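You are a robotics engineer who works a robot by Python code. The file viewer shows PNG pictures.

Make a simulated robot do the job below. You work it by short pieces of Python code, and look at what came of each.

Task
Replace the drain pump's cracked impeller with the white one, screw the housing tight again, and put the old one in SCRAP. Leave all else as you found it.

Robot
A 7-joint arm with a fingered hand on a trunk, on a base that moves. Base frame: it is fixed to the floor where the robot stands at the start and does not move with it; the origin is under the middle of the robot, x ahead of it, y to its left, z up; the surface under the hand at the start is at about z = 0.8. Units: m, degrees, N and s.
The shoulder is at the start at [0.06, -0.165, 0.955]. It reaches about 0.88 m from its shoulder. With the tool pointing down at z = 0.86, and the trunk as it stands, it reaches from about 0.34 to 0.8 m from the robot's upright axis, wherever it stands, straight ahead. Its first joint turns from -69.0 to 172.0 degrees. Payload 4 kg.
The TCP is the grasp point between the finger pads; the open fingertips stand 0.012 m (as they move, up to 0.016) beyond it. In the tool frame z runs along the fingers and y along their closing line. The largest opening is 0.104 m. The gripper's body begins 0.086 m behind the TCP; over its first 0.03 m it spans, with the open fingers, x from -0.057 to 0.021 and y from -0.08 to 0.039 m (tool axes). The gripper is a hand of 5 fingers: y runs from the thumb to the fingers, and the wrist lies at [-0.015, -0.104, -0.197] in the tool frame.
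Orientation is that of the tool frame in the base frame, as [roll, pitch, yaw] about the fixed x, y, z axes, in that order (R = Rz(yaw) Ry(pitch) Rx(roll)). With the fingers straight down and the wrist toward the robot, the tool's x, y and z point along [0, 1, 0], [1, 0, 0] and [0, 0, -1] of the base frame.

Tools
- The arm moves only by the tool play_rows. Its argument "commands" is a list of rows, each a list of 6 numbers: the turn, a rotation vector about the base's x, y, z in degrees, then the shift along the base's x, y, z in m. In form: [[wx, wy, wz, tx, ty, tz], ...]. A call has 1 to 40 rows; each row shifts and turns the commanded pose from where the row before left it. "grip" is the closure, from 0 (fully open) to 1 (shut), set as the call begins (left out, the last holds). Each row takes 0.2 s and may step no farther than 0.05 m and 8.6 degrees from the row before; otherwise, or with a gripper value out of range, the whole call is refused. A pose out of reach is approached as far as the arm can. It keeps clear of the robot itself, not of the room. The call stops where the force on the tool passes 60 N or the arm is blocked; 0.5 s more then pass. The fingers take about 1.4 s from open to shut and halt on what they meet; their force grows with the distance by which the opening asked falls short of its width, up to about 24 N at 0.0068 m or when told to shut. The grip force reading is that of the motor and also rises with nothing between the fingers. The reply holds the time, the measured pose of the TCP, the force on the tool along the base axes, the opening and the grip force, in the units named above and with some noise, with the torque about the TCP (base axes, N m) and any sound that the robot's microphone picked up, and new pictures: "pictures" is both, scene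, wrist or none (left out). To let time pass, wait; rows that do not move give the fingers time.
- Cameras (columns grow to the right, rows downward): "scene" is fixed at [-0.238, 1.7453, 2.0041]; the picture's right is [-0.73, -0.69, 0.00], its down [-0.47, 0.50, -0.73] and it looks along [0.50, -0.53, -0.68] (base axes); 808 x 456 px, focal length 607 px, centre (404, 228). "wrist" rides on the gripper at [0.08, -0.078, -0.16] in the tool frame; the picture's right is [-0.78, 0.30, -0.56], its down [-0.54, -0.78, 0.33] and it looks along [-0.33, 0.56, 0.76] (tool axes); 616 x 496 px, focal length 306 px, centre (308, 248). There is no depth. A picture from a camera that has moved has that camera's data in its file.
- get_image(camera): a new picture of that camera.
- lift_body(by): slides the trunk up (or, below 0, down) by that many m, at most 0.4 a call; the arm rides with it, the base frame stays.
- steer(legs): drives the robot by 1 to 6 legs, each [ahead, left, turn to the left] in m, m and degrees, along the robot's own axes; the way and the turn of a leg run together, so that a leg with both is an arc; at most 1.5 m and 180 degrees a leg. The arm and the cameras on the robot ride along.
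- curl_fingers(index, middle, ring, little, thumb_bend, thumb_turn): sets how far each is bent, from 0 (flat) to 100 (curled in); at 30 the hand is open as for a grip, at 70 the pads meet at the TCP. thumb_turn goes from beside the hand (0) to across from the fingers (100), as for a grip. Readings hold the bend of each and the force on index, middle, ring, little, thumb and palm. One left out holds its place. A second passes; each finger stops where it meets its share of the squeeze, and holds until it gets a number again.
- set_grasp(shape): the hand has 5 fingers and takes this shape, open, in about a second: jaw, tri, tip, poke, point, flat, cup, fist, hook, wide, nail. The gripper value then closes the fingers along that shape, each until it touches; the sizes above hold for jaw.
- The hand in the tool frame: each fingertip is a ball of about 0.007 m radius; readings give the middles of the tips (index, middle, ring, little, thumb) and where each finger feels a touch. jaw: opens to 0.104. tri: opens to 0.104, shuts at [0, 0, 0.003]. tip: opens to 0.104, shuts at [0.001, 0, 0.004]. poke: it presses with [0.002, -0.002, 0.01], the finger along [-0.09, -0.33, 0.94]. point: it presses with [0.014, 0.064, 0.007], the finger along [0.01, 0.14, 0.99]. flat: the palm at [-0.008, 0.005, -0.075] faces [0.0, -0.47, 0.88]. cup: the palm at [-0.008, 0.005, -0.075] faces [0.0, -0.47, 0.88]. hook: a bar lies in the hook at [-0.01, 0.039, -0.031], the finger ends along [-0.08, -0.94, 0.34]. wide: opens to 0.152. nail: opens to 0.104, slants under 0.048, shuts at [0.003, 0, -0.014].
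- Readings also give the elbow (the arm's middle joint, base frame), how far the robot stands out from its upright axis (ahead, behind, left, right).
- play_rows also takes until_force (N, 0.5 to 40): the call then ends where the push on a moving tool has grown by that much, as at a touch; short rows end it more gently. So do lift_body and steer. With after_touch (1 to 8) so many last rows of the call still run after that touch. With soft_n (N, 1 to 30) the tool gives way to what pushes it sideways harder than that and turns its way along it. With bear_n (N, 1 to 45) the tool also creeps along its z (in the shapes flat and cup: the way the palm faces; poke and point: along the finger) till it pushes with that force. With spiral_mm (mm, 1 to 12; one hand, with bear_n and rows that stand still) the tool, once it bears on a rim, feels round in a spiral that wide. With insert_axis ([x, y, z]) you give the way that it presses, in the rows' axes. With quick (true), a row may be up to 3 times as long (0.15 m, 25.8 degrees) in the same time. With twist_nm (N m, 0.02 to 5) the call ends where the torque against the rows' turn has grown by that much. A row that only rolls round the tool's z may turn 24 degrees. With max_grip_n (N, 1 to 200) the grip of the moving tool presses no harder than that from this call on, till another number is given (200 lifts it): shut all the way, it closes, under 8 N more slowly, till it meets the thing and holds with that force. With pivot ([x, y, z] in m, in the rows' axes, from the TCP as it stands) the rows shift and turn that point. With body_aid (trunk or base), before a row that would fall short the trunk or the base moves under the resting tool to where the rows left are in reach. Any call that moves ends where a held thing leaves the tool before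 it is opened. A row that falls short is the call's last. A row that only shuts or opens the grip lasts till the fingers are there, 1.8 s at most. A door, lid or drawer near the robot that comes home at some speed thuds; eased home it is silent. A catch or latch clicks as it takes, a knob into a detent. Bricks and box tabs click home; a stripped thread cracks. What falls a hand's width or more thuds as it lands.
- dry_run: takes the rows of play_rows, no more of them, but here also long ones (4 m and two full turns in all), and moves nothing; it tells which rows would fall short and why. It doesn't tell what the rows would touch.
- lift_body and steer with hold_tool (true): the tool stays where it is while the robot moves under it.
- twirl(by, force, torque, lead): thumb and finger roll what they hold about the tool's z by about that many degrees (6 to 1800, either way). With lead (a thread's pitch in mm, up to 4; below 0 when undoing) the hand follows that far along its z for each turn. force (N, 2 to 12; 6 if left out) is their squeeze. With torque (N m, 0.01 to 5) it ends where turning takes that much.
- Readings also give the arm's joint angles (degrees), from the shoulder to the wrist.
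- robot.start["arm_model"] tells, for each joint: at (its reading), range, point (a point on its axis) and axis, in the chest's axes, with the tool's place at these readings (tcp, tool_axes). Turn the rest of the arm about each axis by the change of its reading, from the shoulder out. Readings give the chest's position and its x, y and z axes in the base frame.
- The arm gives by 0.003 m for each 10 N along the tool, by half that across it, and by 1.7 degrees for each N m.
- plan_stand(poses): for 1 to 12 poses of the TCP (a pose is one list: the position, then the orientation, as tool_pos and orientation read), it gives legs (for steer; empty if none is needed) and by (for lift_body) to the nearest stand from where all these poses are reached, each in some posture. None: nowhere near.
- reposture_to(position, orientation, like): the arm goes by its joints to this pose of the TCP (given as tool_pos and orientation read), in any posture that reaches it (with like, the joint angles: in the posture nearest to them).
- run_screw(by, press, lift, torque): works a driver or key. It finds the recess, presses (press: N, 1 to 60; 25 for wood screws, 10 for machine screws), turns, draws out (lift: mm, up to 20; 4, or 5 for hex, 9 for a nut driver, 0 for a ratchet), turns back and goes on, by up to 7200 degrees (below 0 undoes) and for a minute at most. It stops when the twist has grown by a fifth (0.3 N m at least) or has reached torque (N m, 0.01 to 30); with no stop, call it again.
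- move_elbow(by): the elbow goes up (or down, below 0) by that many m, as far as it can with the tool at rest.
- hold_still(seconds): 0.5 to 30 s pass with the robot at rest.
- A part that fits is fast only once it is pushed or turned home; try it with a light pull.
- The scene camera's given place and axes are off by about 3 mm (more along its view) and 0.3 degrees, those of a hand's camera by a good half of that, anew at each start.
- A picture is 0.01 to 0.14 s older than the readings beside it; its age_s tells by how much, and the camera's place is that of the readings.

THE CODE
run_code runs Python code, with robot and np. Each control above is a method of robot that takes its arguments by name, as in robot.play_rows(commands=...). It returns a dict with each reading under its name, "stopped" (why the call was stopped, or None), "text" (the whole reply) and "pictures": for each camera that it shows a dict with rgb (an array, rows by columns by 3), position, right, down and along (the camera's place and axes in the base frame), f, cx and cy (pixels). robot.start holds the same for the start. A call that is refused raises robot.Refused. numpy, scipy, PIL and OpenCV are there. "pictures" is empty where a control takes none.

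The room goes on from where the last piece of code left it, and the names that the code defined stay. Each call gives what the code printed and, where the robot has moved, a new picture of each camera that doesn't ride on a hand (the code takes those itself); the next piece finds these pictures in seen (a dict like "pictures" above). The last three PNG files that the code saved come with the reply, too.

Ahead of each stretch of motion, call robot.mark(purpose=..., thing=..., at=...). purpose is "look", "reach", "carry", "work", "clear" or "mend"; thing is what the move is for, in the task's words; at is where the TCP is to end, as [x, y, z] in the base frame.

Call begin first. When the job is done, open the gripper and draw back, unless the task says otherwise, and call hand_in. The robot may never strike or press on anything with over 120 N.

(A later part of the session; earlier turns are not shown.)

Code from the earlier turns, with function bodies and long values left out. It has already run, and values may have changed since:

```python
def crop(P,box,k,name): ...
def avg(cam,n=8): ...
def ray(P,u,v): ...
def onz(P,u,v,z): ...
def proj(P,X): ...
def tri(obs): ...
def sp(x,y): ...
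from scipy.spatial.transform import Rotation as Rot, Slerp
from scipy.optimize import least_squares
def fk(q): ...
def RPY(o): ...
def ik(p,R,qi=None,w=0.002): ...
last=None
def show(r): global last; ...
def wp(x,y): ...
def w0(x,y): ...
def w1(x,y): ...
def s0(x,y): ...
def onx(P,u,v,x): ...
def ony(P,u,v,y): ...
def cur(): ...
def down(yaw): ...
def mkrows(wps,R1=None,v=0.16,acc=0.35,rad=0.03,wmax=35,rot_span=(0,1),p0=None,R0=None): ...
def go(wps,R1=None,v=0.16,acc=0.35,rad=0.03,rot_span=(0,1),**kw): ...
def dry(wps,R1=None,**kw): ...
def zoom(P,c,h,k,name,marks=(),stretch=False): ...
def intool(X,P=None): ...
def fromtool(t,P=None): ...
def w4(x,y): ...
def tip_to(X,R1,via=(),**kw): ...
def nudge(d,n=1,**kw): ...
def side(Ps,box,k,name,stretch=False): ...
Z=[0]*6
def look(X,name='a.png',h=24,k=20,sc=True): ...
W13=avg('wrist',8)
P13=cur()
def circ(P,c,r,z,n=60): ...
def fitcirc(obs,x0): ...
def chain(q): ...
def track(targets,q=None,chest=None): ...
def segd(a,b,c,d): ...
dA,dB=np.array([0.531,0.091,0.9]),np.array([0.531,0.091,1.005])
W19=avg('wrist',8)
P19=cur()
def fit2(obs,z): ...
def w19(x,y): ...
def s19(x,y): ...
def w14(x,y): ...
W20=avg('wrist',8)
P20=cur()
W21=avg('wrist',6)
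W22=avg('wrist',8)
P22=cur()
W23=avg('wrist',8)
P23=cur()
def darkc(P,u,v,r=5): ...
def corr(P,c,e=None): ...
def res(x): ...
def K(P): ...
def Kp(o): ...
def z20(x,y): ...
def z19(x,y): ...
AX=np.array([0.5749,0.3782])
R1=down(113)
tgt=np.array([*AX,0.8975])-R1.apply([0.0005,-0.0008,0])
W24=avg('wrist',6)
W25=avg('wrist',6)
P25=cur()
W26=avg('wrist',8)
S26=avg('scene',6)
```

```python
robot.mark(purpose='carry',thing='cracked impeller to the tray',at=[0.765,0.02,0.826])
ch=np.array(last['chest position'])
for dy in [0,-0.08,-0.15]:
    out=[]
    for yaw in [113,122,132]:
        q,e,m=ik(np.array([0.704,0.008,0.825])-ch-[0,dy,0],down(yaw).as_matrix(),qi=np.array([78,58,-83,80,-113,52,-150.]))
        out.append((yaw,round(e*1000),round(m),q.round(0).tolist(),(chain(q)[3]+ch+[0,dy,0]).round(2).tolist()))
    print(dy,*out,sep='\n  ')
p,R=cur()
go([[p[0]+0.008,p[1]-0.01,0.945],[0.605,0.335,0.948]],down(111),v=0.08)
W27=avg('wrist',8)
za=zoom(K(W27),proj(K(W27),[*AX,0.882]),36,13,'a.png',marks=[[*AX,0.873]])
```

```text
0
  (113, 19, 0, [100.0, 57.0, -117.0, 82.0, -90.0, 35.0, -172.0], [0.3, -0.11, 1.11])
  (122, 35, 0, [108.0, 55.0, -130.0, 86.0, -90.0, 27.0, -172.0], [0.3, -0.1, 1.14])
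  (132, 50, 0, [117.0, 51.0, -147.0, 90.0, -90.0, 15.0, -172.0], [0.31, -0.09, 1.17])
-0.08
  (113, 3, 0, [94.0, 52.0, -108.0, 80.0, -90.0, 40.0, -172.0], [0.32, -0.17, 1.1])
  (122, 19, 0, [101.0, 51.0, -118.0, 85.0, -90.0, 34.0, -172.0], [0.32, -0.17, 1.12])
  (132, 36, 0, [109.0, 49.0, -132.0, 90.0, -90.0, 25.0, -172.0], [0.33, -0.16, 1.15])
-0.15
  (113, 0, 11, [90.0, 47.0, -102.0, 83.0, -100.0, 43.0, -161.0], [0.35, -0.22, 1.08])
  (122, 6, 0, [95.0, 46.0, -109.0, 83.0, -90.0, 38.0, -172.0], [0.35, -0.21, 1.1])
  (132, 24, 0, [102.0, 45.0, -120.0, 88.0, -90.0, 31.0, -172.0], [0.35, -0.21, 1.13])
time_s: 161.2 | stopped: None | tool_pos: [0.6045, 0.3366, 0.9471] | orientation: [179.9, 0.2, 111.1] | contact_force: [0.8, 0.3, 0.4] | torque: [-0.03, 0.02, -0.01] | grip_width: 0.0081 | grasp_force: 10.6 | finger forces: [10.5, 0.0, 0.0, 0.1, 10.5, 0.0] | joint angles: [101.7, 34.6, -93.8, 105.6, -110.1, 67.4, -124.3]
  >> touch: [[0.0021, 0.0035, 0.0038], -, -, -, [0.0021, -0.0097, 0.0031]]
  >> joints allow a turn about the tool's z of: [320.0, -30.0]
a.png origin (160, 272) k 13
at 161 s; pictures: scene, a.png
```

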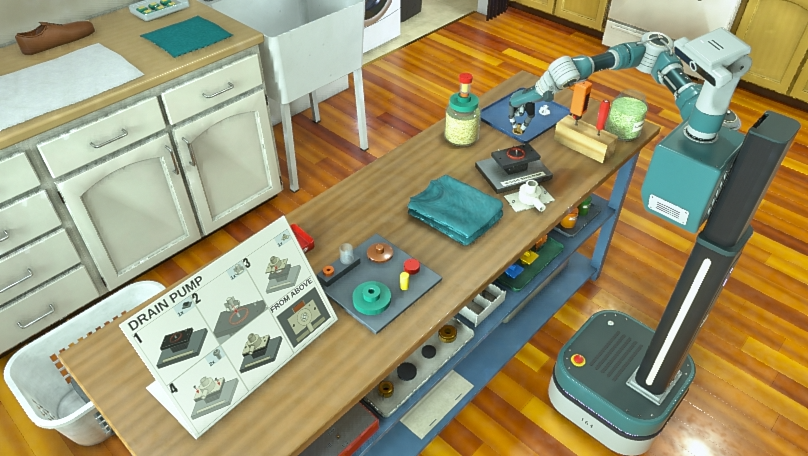

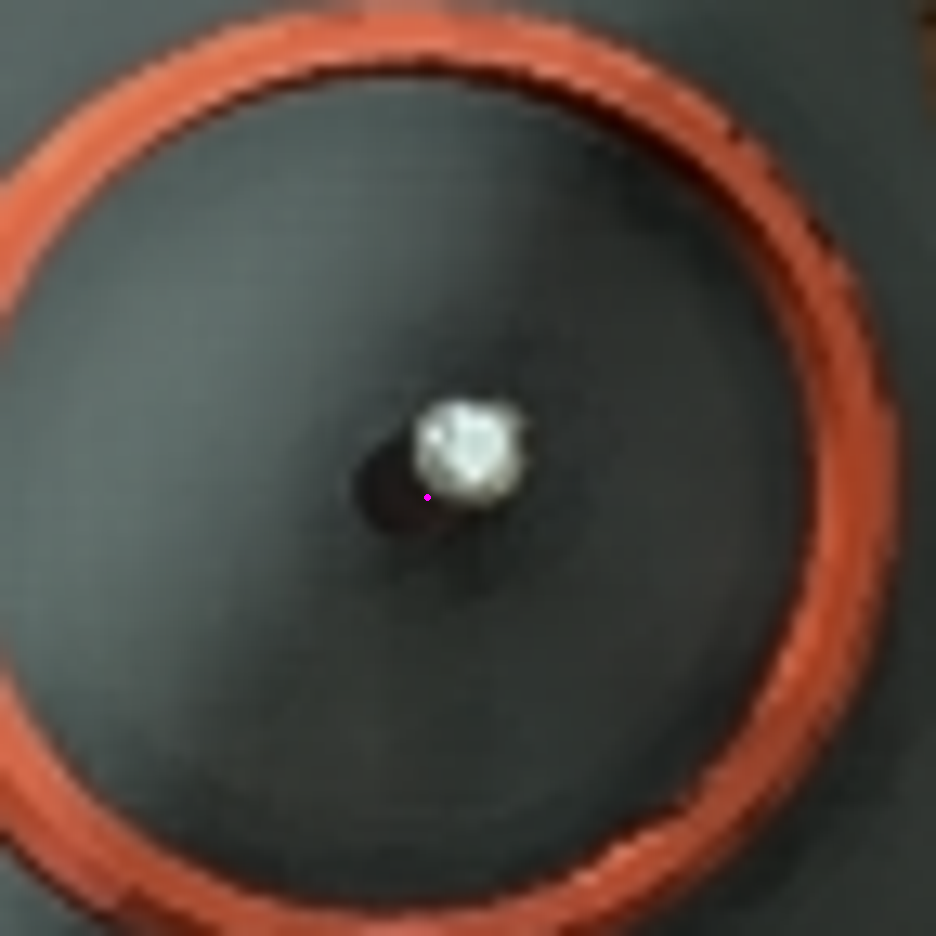

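```python
SHAFT=[(K(W27),160+470/13,272+450/13),(S26,490+371/14,110+563/14)]
print('shaft top',tri(SHAFT))
OLD=np.array([0.768,0.018])
wps=[[0.66,0.24,0.96],[*OLD,0.96],[*OLD,0.845]]
dry(wps,down(89),v=0.18,rad=0.04,rot_span=(0,0.7))
for q,P in track([([0.66,0.24,0.96],down(100)),([0.71,0.13,0.96],down(93)),([*OLD,0.96],down(89)),([*OLD,0.89],down(89)),([*OLD,0.825],down(89))]): print(q.round(0),P[3],round(segd(P[3],P[5],dA,dB),3))
```

```text
shaft top (array([0.5722, 0.3789, 0.8886]), [array([-1. ,  1.4]), array([-0.3, -0.1])])
every row is in reach
fingertips at the last pose, as now bent (base frame): [[0.776, 0.018, 0.842], [0.766, 0.008, 0.904], [0.764, -0.009, 0.912], [0.762, -0.021, 0.916], [0.753, 0.019, 0.843]]
[ 102.   42.  -94.   97. -108.   67. -130.] [ 0.3617 -0.0443  1.1392] 0.154
[ 101.   47.  -94.   85. -105.   64. -141.] [ 0.3416 -0.0689  1.1301] 0.148
[  98.   45.  -92.   60.  -98.   61. -161.] [ 0.3514 -0.06    1.1216] 0.178
[  92.   46.  -94.   62. -100.   54. -159.] [ 0.3503 -0.064   1.0936] 0.141
[  86.   45.  -95.   61. -102.   47. -157.] [ 0.3528 -0.0609  1.0671] 0.116
at 161 s; pictures: scene
```

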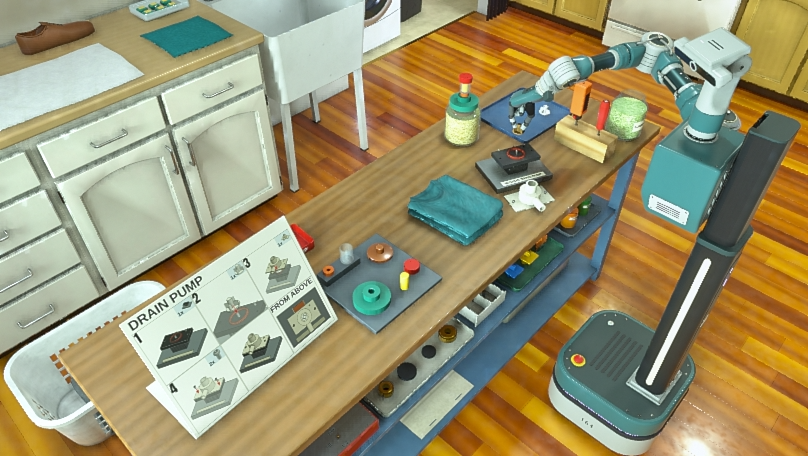

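```python
go(wps,down(89),v=0.18,rad=0.04,rot_span=(0,0.7))
W28=avg('wrist',6)
show(robot.play_rows(commands=[[0,0,0,0,0,-0.004]]*3+[[0,0,0,0,0,-0.002]]*10,until_force=2.0))
W29=avg('wrist',6)
crop(W29,(0,0,616,496),2,'w.png')
side([W28,W29],(190,250,360,440),4,'a.png')
```

```text
time_s: 164.9 | stopped: None | tool_pos: [0.7687, 0.0169, 0.8465] | orientation: [179.9, 0.3, 89.2] | contact_force: [0.3, 0.1, 0.0] | torque: [0.0, -0.03, 0.04] | grip_width: 0.0078 | grasp_force: 10.8 | finger forces: [10.5, 0.1, 0.0, 0.0, 10.7, 0.0] | joint angles: [88.3, 46.4, -94.5, 62.8, -102.7, 49.3, -156.9]
  >> touch: [[0.0019, 0.0042, 0.0034], -, -, -, [0.0005, -0.0101, 0.0028]]
  >> joints allow a turn about the tool's z of: [90.0, 0.0]
time_s: 167.5 | stopped: stopped in row 10: the force on the tool changed by as much as was asked; the commanded pose now lies on the row's line, as far along as the tool got | tool_pos: [0.7674, 0.0161, 0.8234] | orientation: [179.8, 0.2, 89.2] | contact_force: [-0.1, -0.5, 0.5] | torque: [0.0, 0.0, -0.02] | grip_width: 0.0081 | grasp_force: 13.4 | finger forces: [13.2, 0.0, 0.1, 0.0, 13.6, 0.0] | joint angles: [86.1, 46.1, -94.9, 62.6, -103.7, 47.0, -156.0]
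  >> touch: [[0.0019, 0.0033, 0.0041], -, -, -, [0.0009, -0.0094, 0.0035]]
  >> joints allow a turn about the tool's z of: [90.0, 0.0]
  >> stopped in row 10: the force on the tool changed by as much as was asked; the commanded pose now lies on the row's line, as far along as the tool got
at 167 s; pictures: scene, w.png, a.png
```

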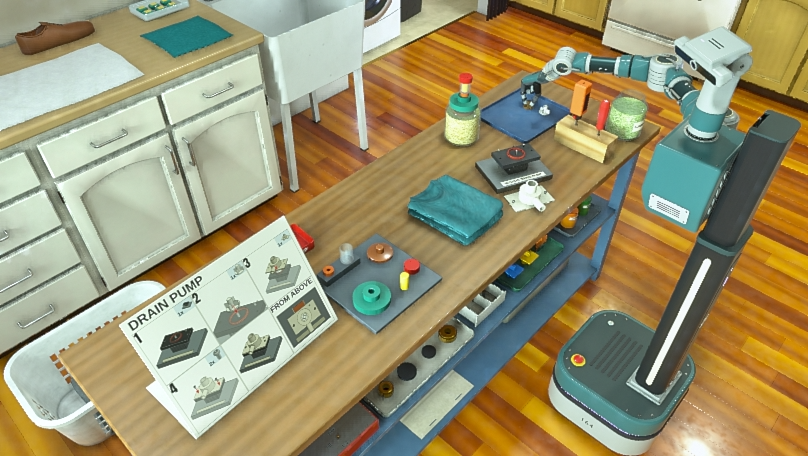

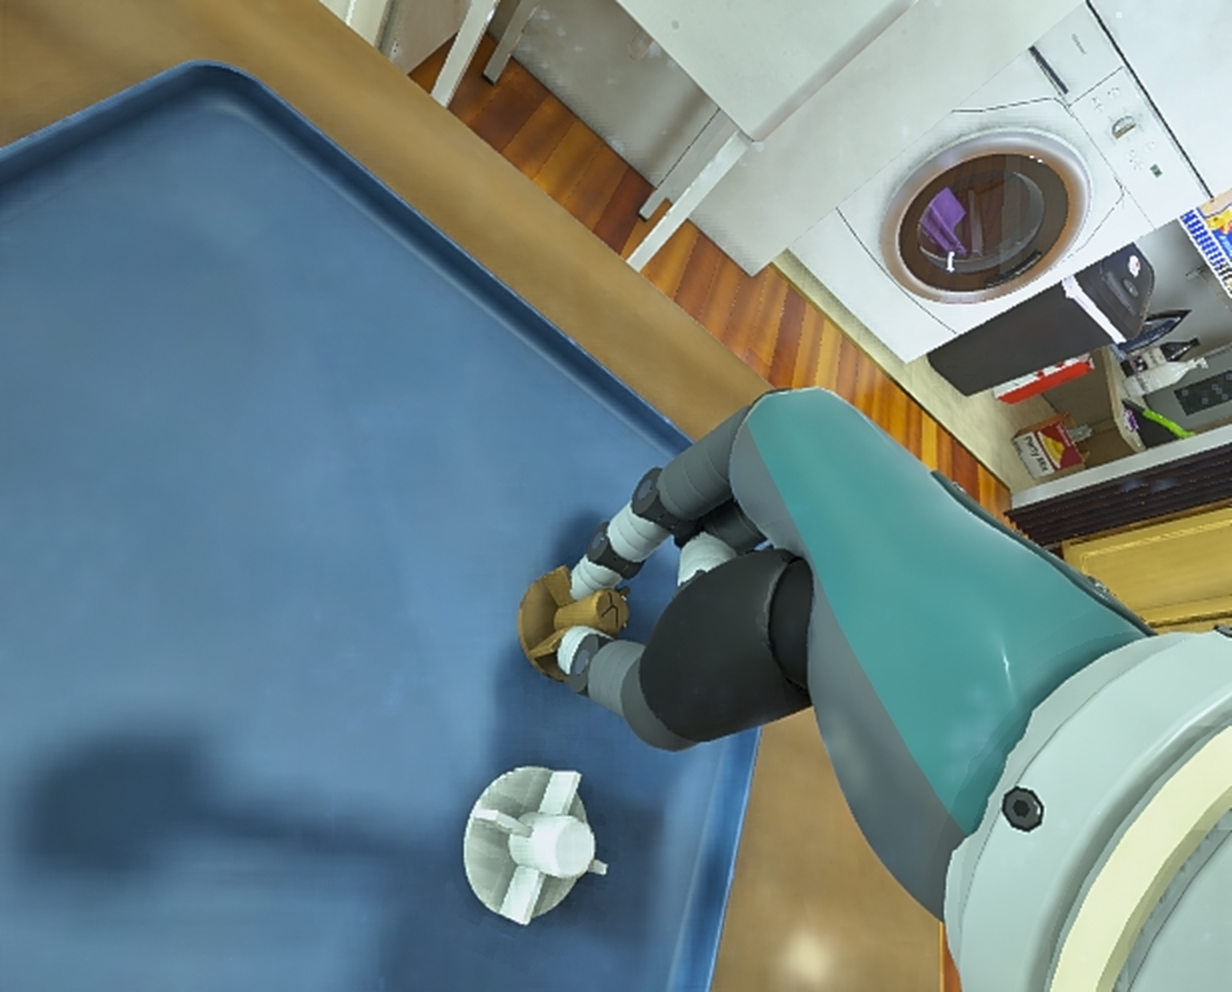

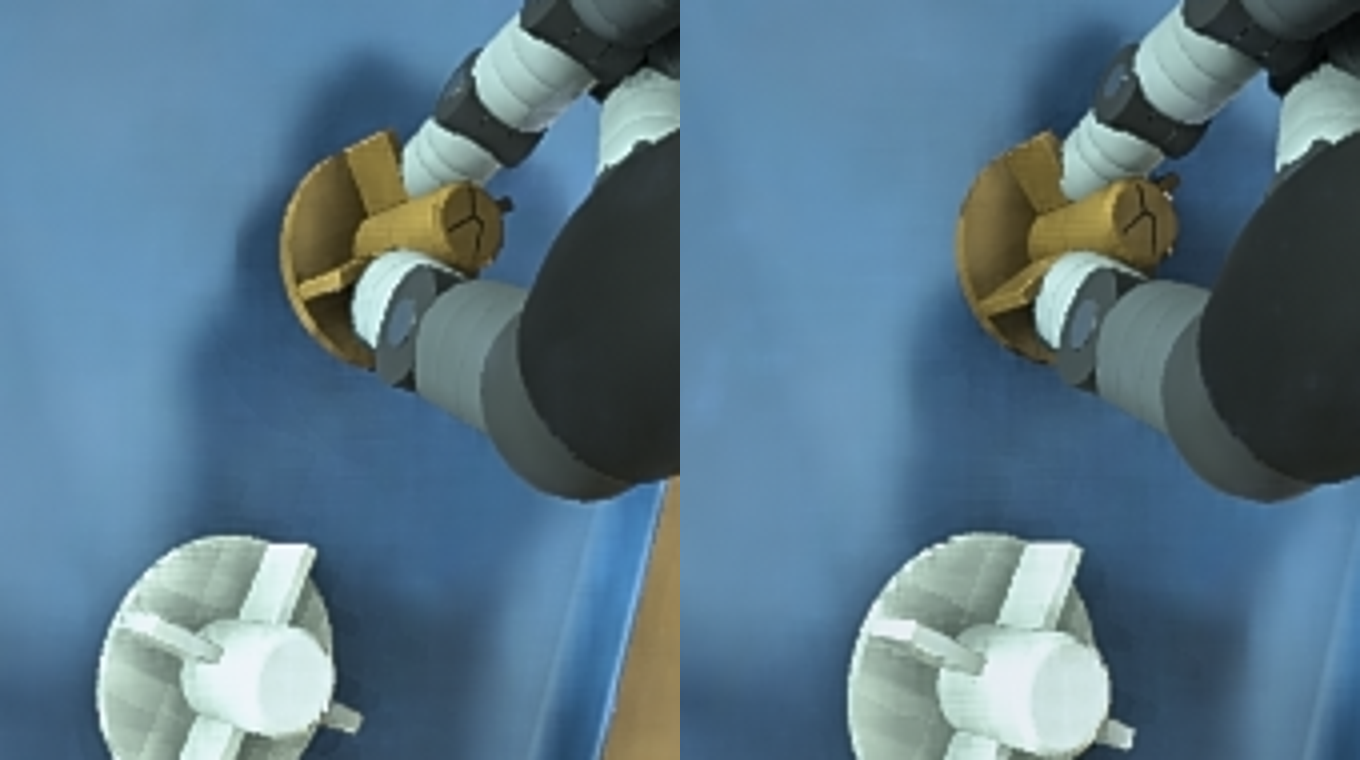

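```python
POLD=cur()
robot.mark(purpose='clear',thing='cracked impeller',at=[0.767,0.016,0.855])
show(robot.play_rows(commands=[Z],grip=0.72))
za=zoom(K(W29),(268,422),45,10,'a.png')
def w28(x,y): return (K(W28),190+x/4,250+y/4)
def w29(x,y): return (K(W29),190+(x-680)/4,250+y/4)
print(onz(*w28(294,678),0.8297),onz(*w29(1070,692),0.8297))
V=np.array([onz(K(W29),u/2,v/2,0.8182) for u,v in [(579,773),(606,868),(528,923),(483,814)]]);c=V.mean(0)
print(c,np.degrees(np.arctan2(*(V-c)[:,1::-1].T)),np.linalg.norm(V-c,axis=1))
print(fit2([(K(W29),u/2,v/2) for u,v in [(464,850),(480,798),(533,767),(480,900),(560,903),(588,820)]],0.805))
```

```text
time_s: 169.0 | stopped: None | tool_pos: [0.7679, 0.0173, 0.8229] | orientation: [179.9, 0.2, 89.2] | contact_force: [-0.5, 0.3, 0.5] | torque: [-0.02, 0.05, 0.02] | grip_width: 0.029 | grasp_force: 0.0 | finger forces: [0.0, 0.0, 0.0, 0.1, 0.0, 0.0] | joint angles: [86.1, 46.0, -94.8, 62.4, -103.6, 47.0, -156.2]
  >> mean force: [0.0, 0.19, 0.18]
  >> joints allow a turn about the tool's z of: [90.0, 0.0]
a.png origin (223, 377) k 10
[0.7032 0.0112 0.8297] [0.7027 0.0099 0.8297]
[0.7023 0.0105 0.8182] [  -5.7713  -91.9455 -178.2171   89.5663] [0.019  0.0192 0.0184 0.0217]
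(array([0.7021, 0.0099, 0.0195]), array([ 0.23,  0.24, -0.45, -0.23, -0.12,  0.33]))
at 169 s; pictures: scene, a.png
```

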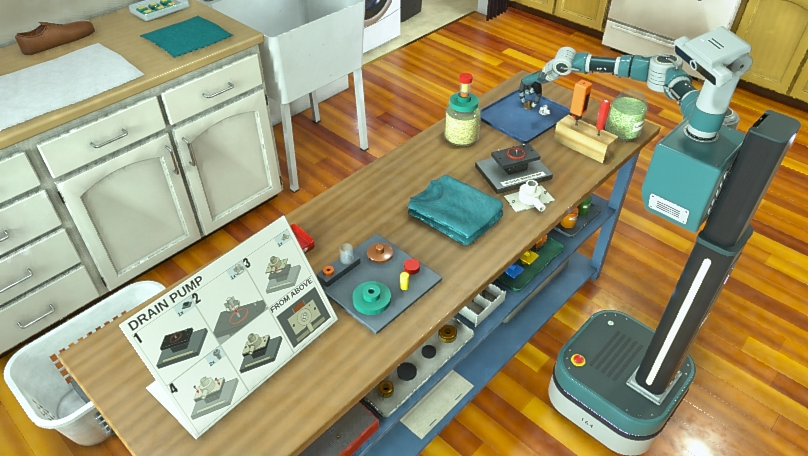

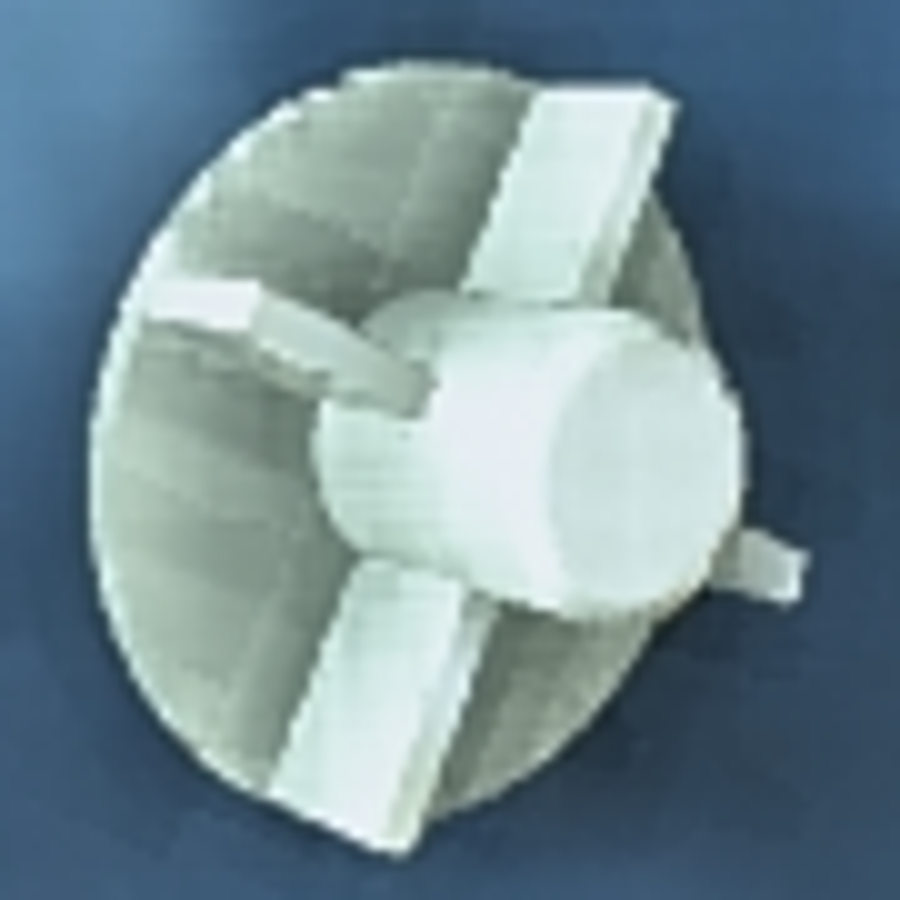

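```python
NEW=np.array([0.7025,0.0102]); R1=down(89); PC=np.array([0.0015,-0.0012,0])
tgt=np.array([*NEW,0.8308])-R1.apply(PC)
p,R=cur()
robot.mark(purpose='reach',thing='white impeller',at=tgt.round(4).tolist())
go([[p[0],p[1],0.862],[tgt[0],tgt[1],0.862],[tgt[0],tgt[1],0.845]],R1,v=0.1,rad=0.014)
W30=avg('wrist',8)
za=zoom(K(W30),proj(K(W30),[*NEW,0.822]),50,9,'a.png',marks=[[*NEW,0.8297]])
print(tgt,intool([*NEW,0.8297]))
```

```text
time_s: 171.2 | stopped: None | tool_pos: [0.7027, 0.0078, 0.8456] | orientation: [-179.9, -0.2, 88.6] | contact_force: [0.0, 0.4, 0.4] | torque: [0.03, 0.05, -0.03] | grip_width: 0.0292 | grasp_force: 0.0 | finger forces: [0.0, 0.0, 0.0, 0.1, 0.1, 0.0] | joint angles: [88.7, 58.2, -94.9, 81.8, -108.9, 51.2, -147.3]
  >> joints allow a turn about the tool's z of: [120.0, -10.0]
a.png origin (233, 263) k 9
[0.7037 0.0087 0.8308] [ 0.0023 -0.0002  0.0159]
at 171 s; pictures: scene, a.png
```

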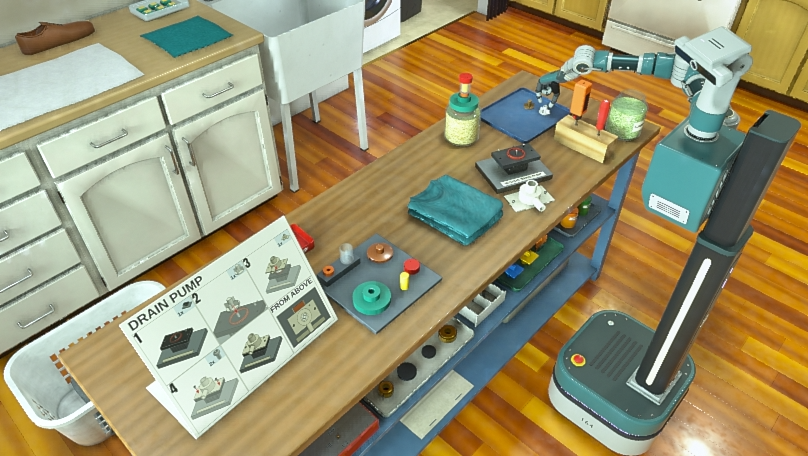

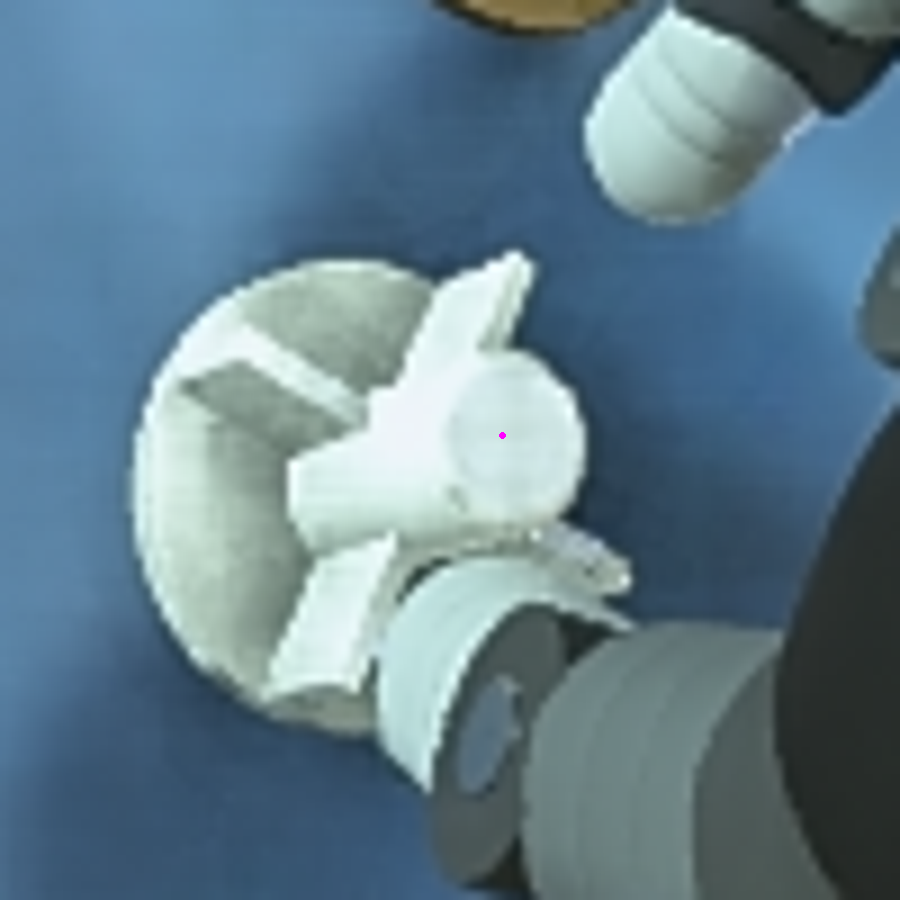

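```python
X=onz(*za(513,436),0.8297); print(X,intool(X))
p,R=cur(); tgt=np.array([X[0],X[1],0.8310])-R.apply(PC); d=tgt-p; print(d)
show(robot.play_rows(commands=[[0,0,0,d[0]/2,d[1]/2,d[2]/4]]*2+[[0,0,0,0,0,d[2]/6]]*3,until_force=1.5))
W31=avg('wrist',8); print(W31['position'],fromtool([0.08,-0.078,-0.16]), last['fingertips'])
side([W24,W31],(235,250,345,370),6,'a.png')
```

```text
[0.7029 0.0094 0.8297] [0.0015 0.0002 0.0159]
[ 0.0014  0.     -0.0146]
time_s: 172.7 | stopped: None | tool_pos: [0.7058, 0.0077, 0.8304] | orientation: [-179.9, -0.2, 88.6] | contact_force: [0.2, 0.5, -0.5] | torque: [0.02, 0.04, 0.0] | grip_width: 0.0292 | grasp_force: 0.1 | finger forces: [0.0, 0.1, 0.0, 0.1, 0.1, 0.1] | joint angles: [87.1, 57.6, -95.2, 80.8, -109.6, 49.4, -147.1]
  >> joints allow a turn about the tool's z of: [120.0, -10.0]
[0.6301 0.09   0.9905] [0.63   0.089  0.9908] [[-0.0005, 0.0219, 0.0043], [-0.0094, -0.0044, -0.0466], [-0.0249, -0.0069, -0.0552], [-0.0358, -0.0086, -0.0618], [0.0004, -0.0213, 0.0032]]
at 173 s; pictures: scene, a.png
```

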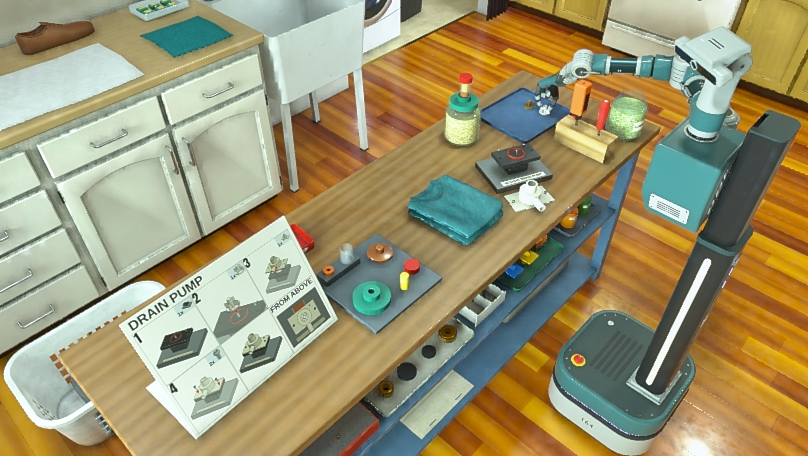

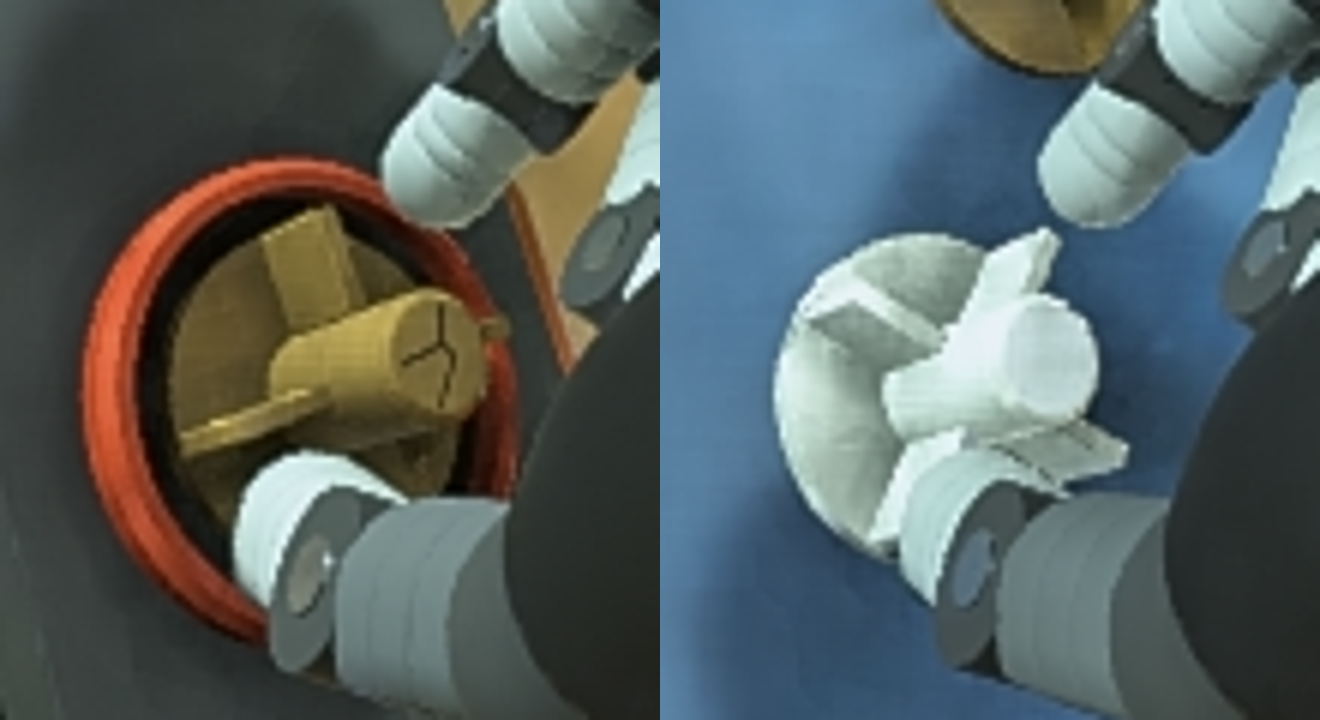

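```python
X=onz(K(W31),235+388/6,250+355/6,0.8297); print(X,intool(X))
show(robot.play_rows(commands=[Z]*8,grip=1.0)); print(last['fingertips'])
W32=avg('wrist',8); P32=cur()
side([W31,W32],(235,250,345,370),6,'a.png')
```

```text
[0.7022 0.0119 0.8297] [ 0.0041 -0.0037  0.0007]
time_s: 174.8 | stopped: None | tool_pos: [0.7058, 0.0075, 0.8307] | orientation: [-179.9, -0.2, 88.6] | contact_force: [-0.5, -0.4, 0.5] | torque: [0.0, 0.01, -0.02] | grip_width: 0.0128 | grasp_force: 24.1 | finger forces: [21.0, 0.0, 0.0, 0.1, 20.2, 0.0] | joint angles: [87.2, 57.6, -95.2, 80.7, -109.6, 49.4, -147.1]
  >> mean force: [-0.03, -0.25, 0.97]
  >> touch: [[-0.0009, 0.0157, 0.0117], -, -, -, [-0.0003, -0.022, 0.0118]]
  >> joints allow a turn about the tool's z of: [120.0, -10.0]
[[0.0008, 0.0153, 0.0041], [-0.0095, -0.003, -0.0582], [-0.0253, -0.006, -0.0648], [-0.0365, -0.0056, -0.0697], [-0.0005, -0.0176, 0.0045]]
at 175 s; pictures: scene, a.png
```

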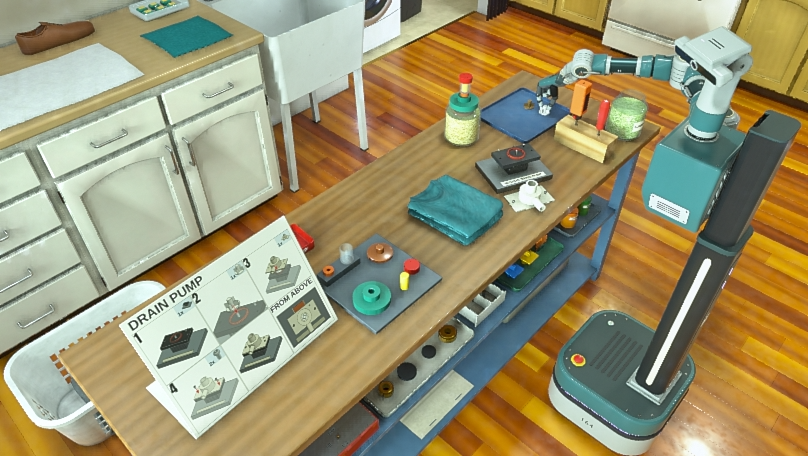

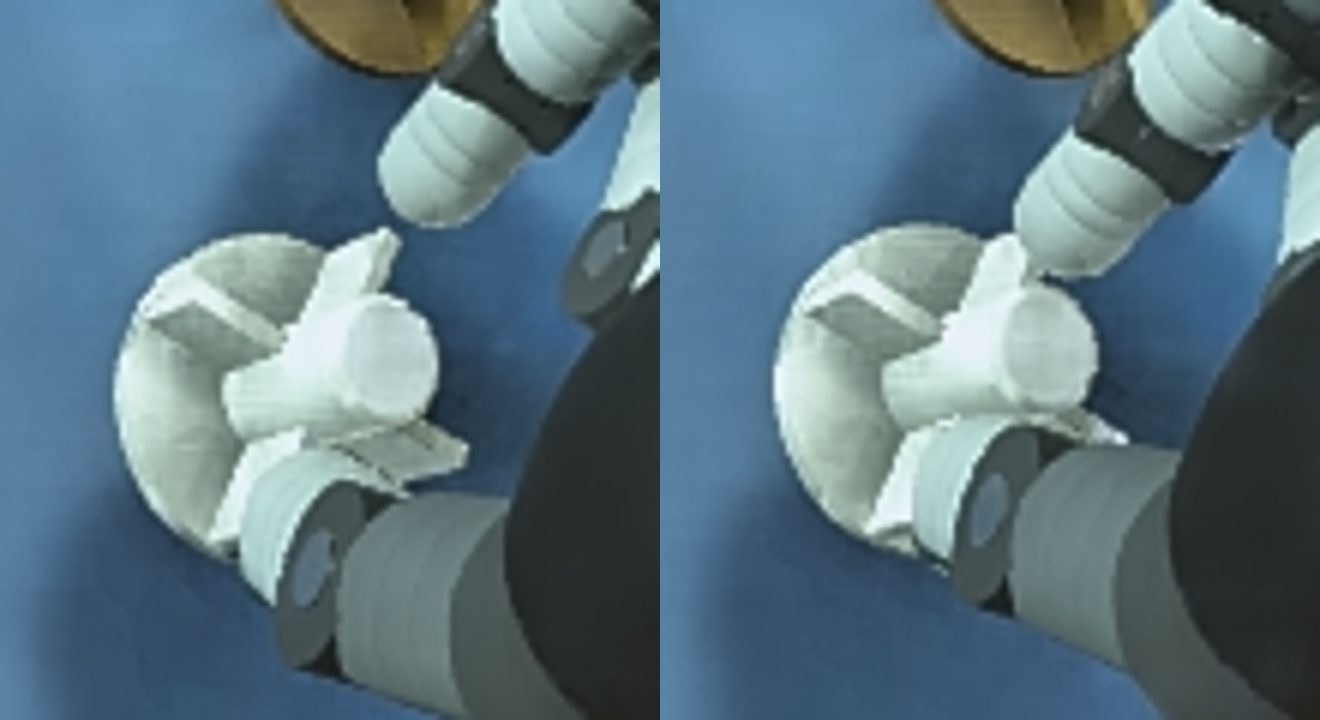

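```python
robot.mark(purpose='carry',thing='white impeller to the pump shaft',at=[0.577,0.377,0.925])
p,R=cur()
go([[p[0],p[1],0.865]],v=0.04,acc=0.1); print(last['fingertips'])
W33=avg('wrist',8); P33=cur()
side([W32,W33],(235,250,345,370),6,'a.png')
```

```text
time_s: 176.5 | stopped: None | tool_pos: [0.7048, 0.0079, 0.8652] | orientation: [-179.9, -0.2, 88.6] | contact_force: [-0.1, 0.4, -0.3] | torque: [0.01, -0.03, -0.01] | grip_width: 0.0128 | grasp_force: 23.2 | finger forces: [20.7, 0.0, 0.0, 0.1, 20.3, 0.1] | joint angles: [90.1, 58.1, -93.7, 81.5, -107.8, 53.4, -148.6]
  >> touch: [[-0.0003, 0.0161, 0.0117], -, -, -, [0.0002, -0.0221, 0.0131]]
  >> joints allow a turn about the tool's z of: [120.0, -10.0]
[[0.0008, 0.0153, 0.0041], [-0.0088, -0.0039, -0.0596], [-0.0248, -0.0043, -0.065], [-0.0371, -0.0063, -0.0713], [-0.0005, -0.0176, 0.0045]]
at 177 s; pictures: scene, a.png
```

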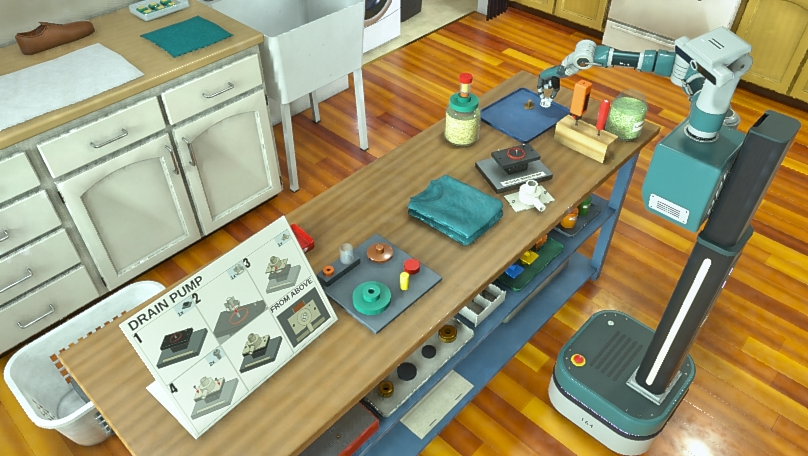

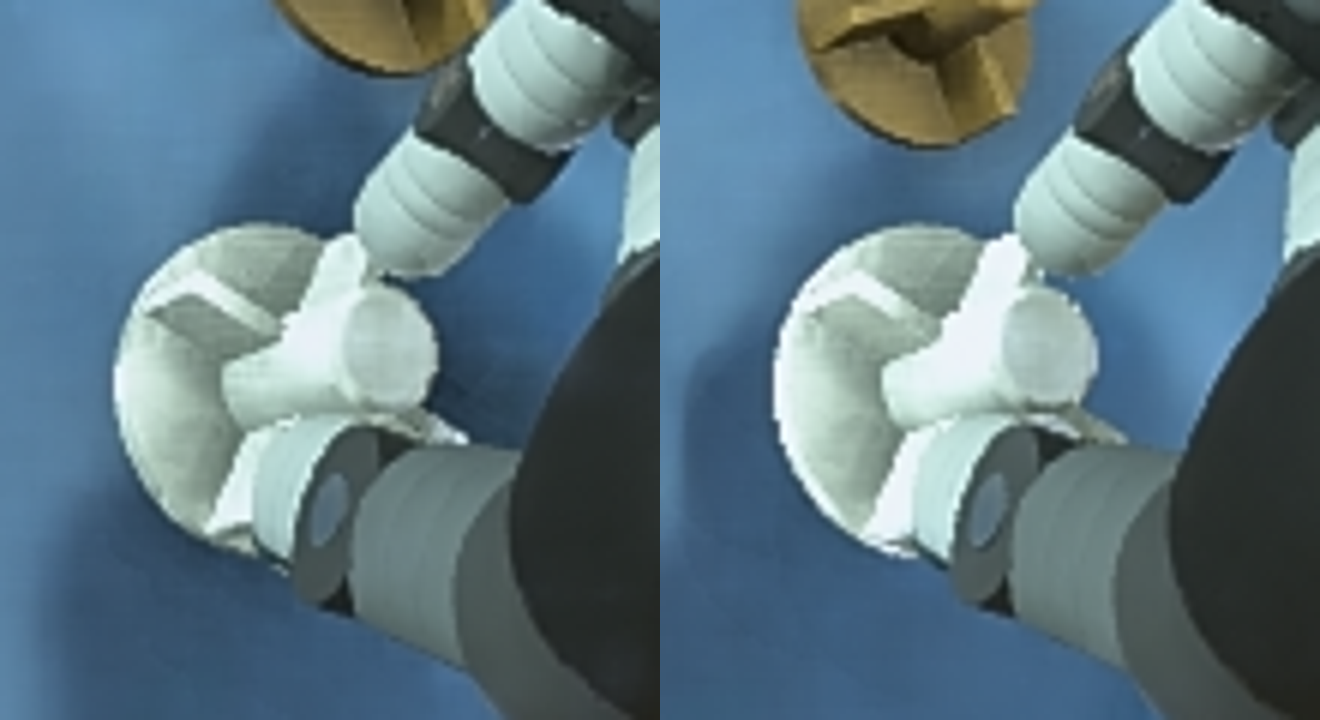

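```python
def toolpt(P,u,v,zt,pose):
    # point on the pixel's ray at tool height zt
    Q=K(P); p,R=pose; d=R.inv().apply(ray(Q,u,v)); o=R.inv().apply(Q['position']-p); return o+d*(zt-o[2])/d[2]
def campose(P):
    Rc=np.c_[P['right'],P['down'],P['along']]; R=Rot.from_matrix(Rc@RCT.T); return P['position']-R.apply([0.08,-0.078,-0.16]),R
RCT=Rot.from_matrix([pp[1].inv().as_matrix()@np.c_[W['right'],W['down'],W['along']] for W,pp in [(W19,P19),(W20,P20),(W23,P23),(W25,P25),(W32,P32),(W33,P33),(W13,P13),(W22,P22)]]).mean().as_matrix()
o21=toolpt(W21,235+376/6,250+335/6,0.0,campose(W21)); n33=toolpt(W33,235+390/6,250+345/6,0.0003,campose(W33))
print(o21,n33,toolpt(W25,308.3,307.8,-0.0063,campose(W25)))
p21,R21=campose(W21); T=p21+R21.apply((o21-n33)*[1,1,0]); print(p21,T)
p,R=cur()
wps=[[p[0],p[1],0.965],[0.66,0.22,0.965],[T[0],T[1],0.96],[T[0],T[1],0.926]]
for q,P in track([([p[0],p[1],0.965],down(89)),([0.68,0.11,0.965],down(89)),([0.66,0.22,0.965],down(80)),([T[0],T[1],0.96],down(68))]): print(q.round(0),round(segd(P[3],P[5],dA,dB),3))
go(wps,down(67.7),v=0.15,acc=0.25,rad=0.03,rot_span=(0.4,0.93))
W34=avg('wrist',10); S34=avg('scene',8)
side([W21,W34],(205,250,345,380),5,'a.png')
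crop(S34,(490,115,550,175),14,'b.png')
```

```text
[ 0.0054 -0.0024  0.    ] [ 0.0033 -0.0024  0.0003] [ 0.0011 -0.0029 -0.0063]
[0.5764 0.3724 0.902 ] [0.5772 0.3743 0.902 ]
[  99.   57.  -90.   79. -102.   64. -154.] 0.189
[ 100.   53.  -92.   92. -109.   69. -136.] 0.153
[ 101.   40.  -93.   98. -115.   80. -110.] 0.16
[ 103.   18.  -92.  102. -114.   99.  -76.] 0.186
time_s: 180.9 | stopped: None | tool_pos: [0.5773, 0.3749, 0.9267] | orientation: [180.0, -0.2, 67.9] | contact_force: [-0.3, 0.9, -0.7] | torque: [-0.03, 0.0, 0.01] | grip_width: 0.0128 | grasp_force: 23.6 | finger forces: [20.5, 0.1, 0.1, 0.0, 20.0, 0.0] | joint angles: [101.4, 17.4, -95.8, 103.3, -115.5, 96.3, -73.4]
  >> touch: [[-0.0015, 0.0164, 0.0121], -, -, -, [0.001, -0.0223, 0.0118]]
  >> joints allow a turn about the tool's z of: [280.0, -80.0]
at 181 s; pictures: scene, a.png, b.png
```

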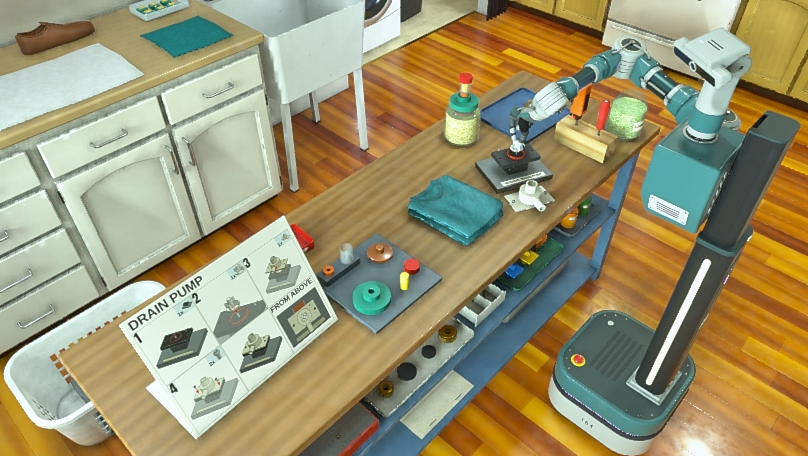

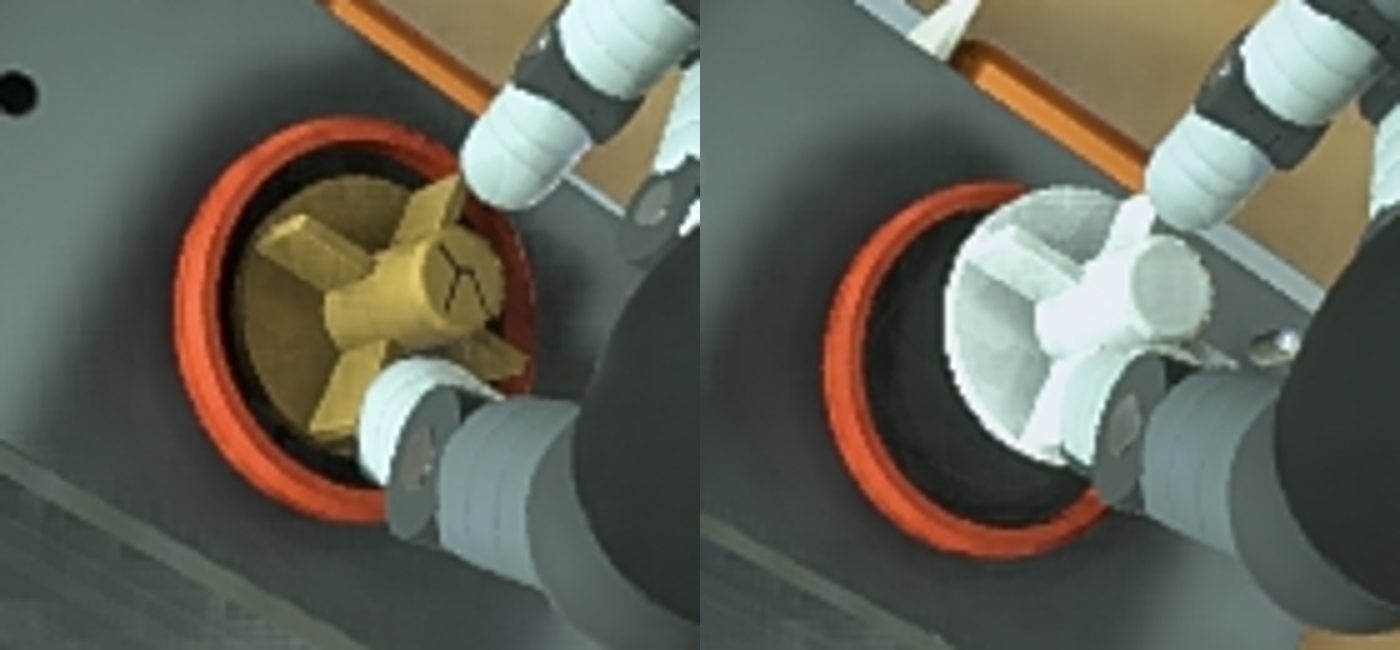

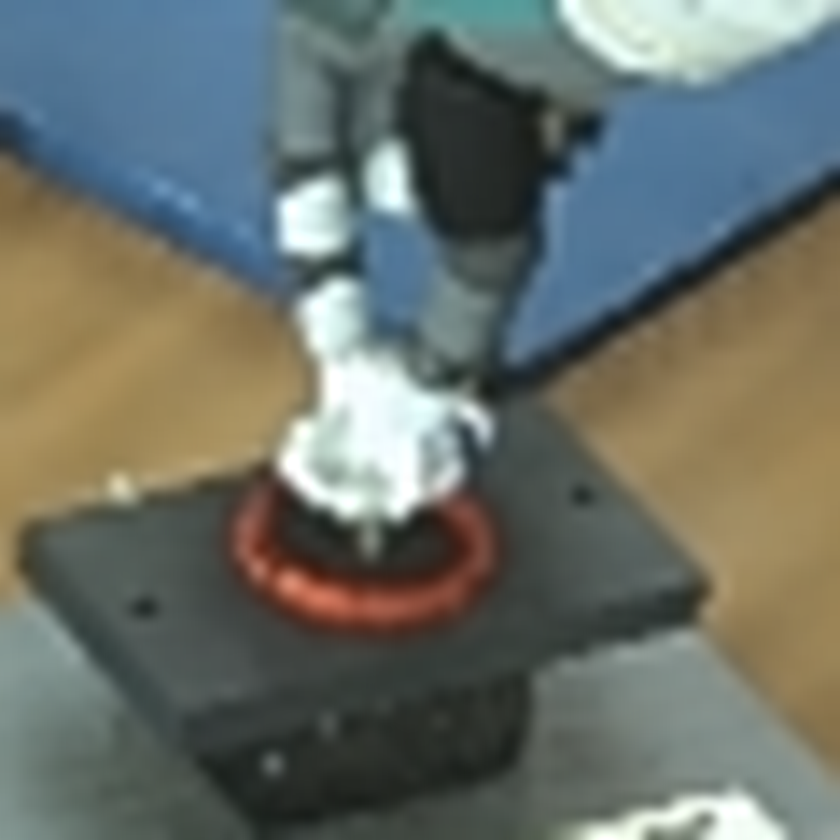

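```python
from scipy.ndimage import map_coordinates, gaussian_filter1d
def edgefit(P,c,r,z,feat,angs,span=0.003,sign=-1):
    Q=K(P); img=feat(P['rgb'].astype(float)); c=np.array(c,float)
    for it in range(3):
        E=[]
        for a in np.radians(angs):
            rr=np.linspace(r-span,r+span,61); X=np.c_[c[0]+rr*np.cos(a),c[1]+rr*np.sin(a),np.full(61,z)]
            uv=proj(Q,X); s=map_coordinates(img,[uv[:,1]-.5,uv[:,0]-.5],order=1)
            g=sign*gaussian_filter1d(s,3,order=1); E.append(X[np.argmax(g),:2])
        E=np.array(E); s=least_squares(lambda x:(np.linalg.norm(E-x[:2],axis=1)-x[2])*1000,[*c,r],x_scale=.001,loss='cauchy',f_scale=0.3); c=s.x[:2]; r=s.x[2]
    return s.x,round(float(np.median(np.abs(s.fun))),2),E
red=lambda I:I[...,0]-I[...,1]
yel=lambda I:I[...,1]
def holeL(P):
    Q=K(P); return onz(Q,*darkc(P,*proj(Q,[0.5983,0.429,0.873]),r=7),0.873)
angs=np.arange(15,225,5)
for nm,P in [('W20',W20),('W21',W21),('W34',W34)]:
    print(nm,'ring',edgefit(P,AX,0.0283,0.876,red,angs)[:2],'hole',holeL(P),campose(P)[0])
ad=np.arange(0,175,4)
for nm,P in [('W20',W20),('W21',W21)]: print(nm,'disc',edgefit(P,AX,0.0195,0.8765,yel,ad,span=0.002)[:2])
dz=campose(W34)[0][2]-campose(W21)[0][2]-0.0003
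print('W34 disc',edgefit(W34,AX,0.0195,0.8765+dz,yel,ad,span=0.002)[:2])
print('hub old',onz(K(W21),205+465/5,250+278/5,0.902),'hub new',onz(K(W34),205+470/5,250+288/5,0.902+dz))
print('hub base old',onz(K(W21),205+326/5,250+310/5,0.878),'new',onz(K(W34),205+336/5,250+320/5,0.878+dz))
```

```text
W20 ring (array([0.5742, 0.3793, 0.0274]), 0.09) hole [0.5981 0.429  0.873 ] [0.5758 0.3744 0.9154]
W21 ring (array([0.5762, 0.3788, 0.0273]), 0.11) hole [0.6003 0.4284 0.873 ] [0.5764 0.3724 0.902 ]
W34 ring (array([0.5761, 0.3789, 0.0277]), 0.1) hole [0.6   0.429 0.873] [0.5792 0.3757 0.9268]
W20 disc (array([0.5747, 0.3786, 0.0187]), 0.13)
W21 disc (array([0.5765, 0.3773, 0.0194]), 0.2)
W34 disc (array([0.5778, 0.3806, 0.019 ]), 0.13)
hub old [0.5763 0.378  0.902 ] hub new [0.578  0.3804 0.9265]
hub base old [0.5758 0.385  0.878 ] new [0.5775 0.3868 0.9025]
at 181 s; pictures: none, as the robot has not moved
```

```python
def imp_off(W):
    dz=campose(W)[0][2]-0.9023
    rg=edgefit(W,AX,0.0277,0.876,red,angs)[0]; dc=edgefit(W,AX,0.019,0.8765+dz,yel,ad,span=0.003)
    o=dc[0][:2]-rg[:2]-[0.0004,-0.0009]; print('offset mm',o*1000,'r',dc[0][2],dc[1],'dz',dz); return o
print(imp_off(W34))
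robot.mark(purpose='work',thing='white impeller onto the shaft',at=[0.576,0.373,0.902])
show(robot.play_rows(commands=[[0,0,0,-0.0007,-0.0012,-0.002]]*2+[Z]))
W35=avg('wrist',10); o=imp_off(W35)
```

```text
offset mm [1.2849 2.6481] r 0.01900928331681575 0.1 dz 0.02448976789438495
[0.0013 0.0026]
time_s: 181.6 | stopped: None | tool_pos: [0.5768, 0.3726, 0.9223] | orientation: [-179.9, -0.1, 67.9] | contact_force: [-0.1, 0.0, -0.1] | torque: [0.02, -0.04, 0.01] | grip_width: 0.0128 | grasp_force: 23.8 | finger forces: [20.5, 0.0, 0.0, 0.0, 20.1, 0.1] | joint angles: [101.1, 18.0, -96.1, 104.2, -115.8, 96.1, -72.9]
  >> touch: [[-0.0006, 0.0163, 0.0122], -, -, -, [-0.0007, -0.0217, 0.0114]]
  >> joints allow a turn about the tool's z of: [280.0, -80.0]
offset mm [-0.3433 -0.8672] r 0.019031897883818896 0.1 dz 0.019566164138226982
at 182 s; pictures: scene
```

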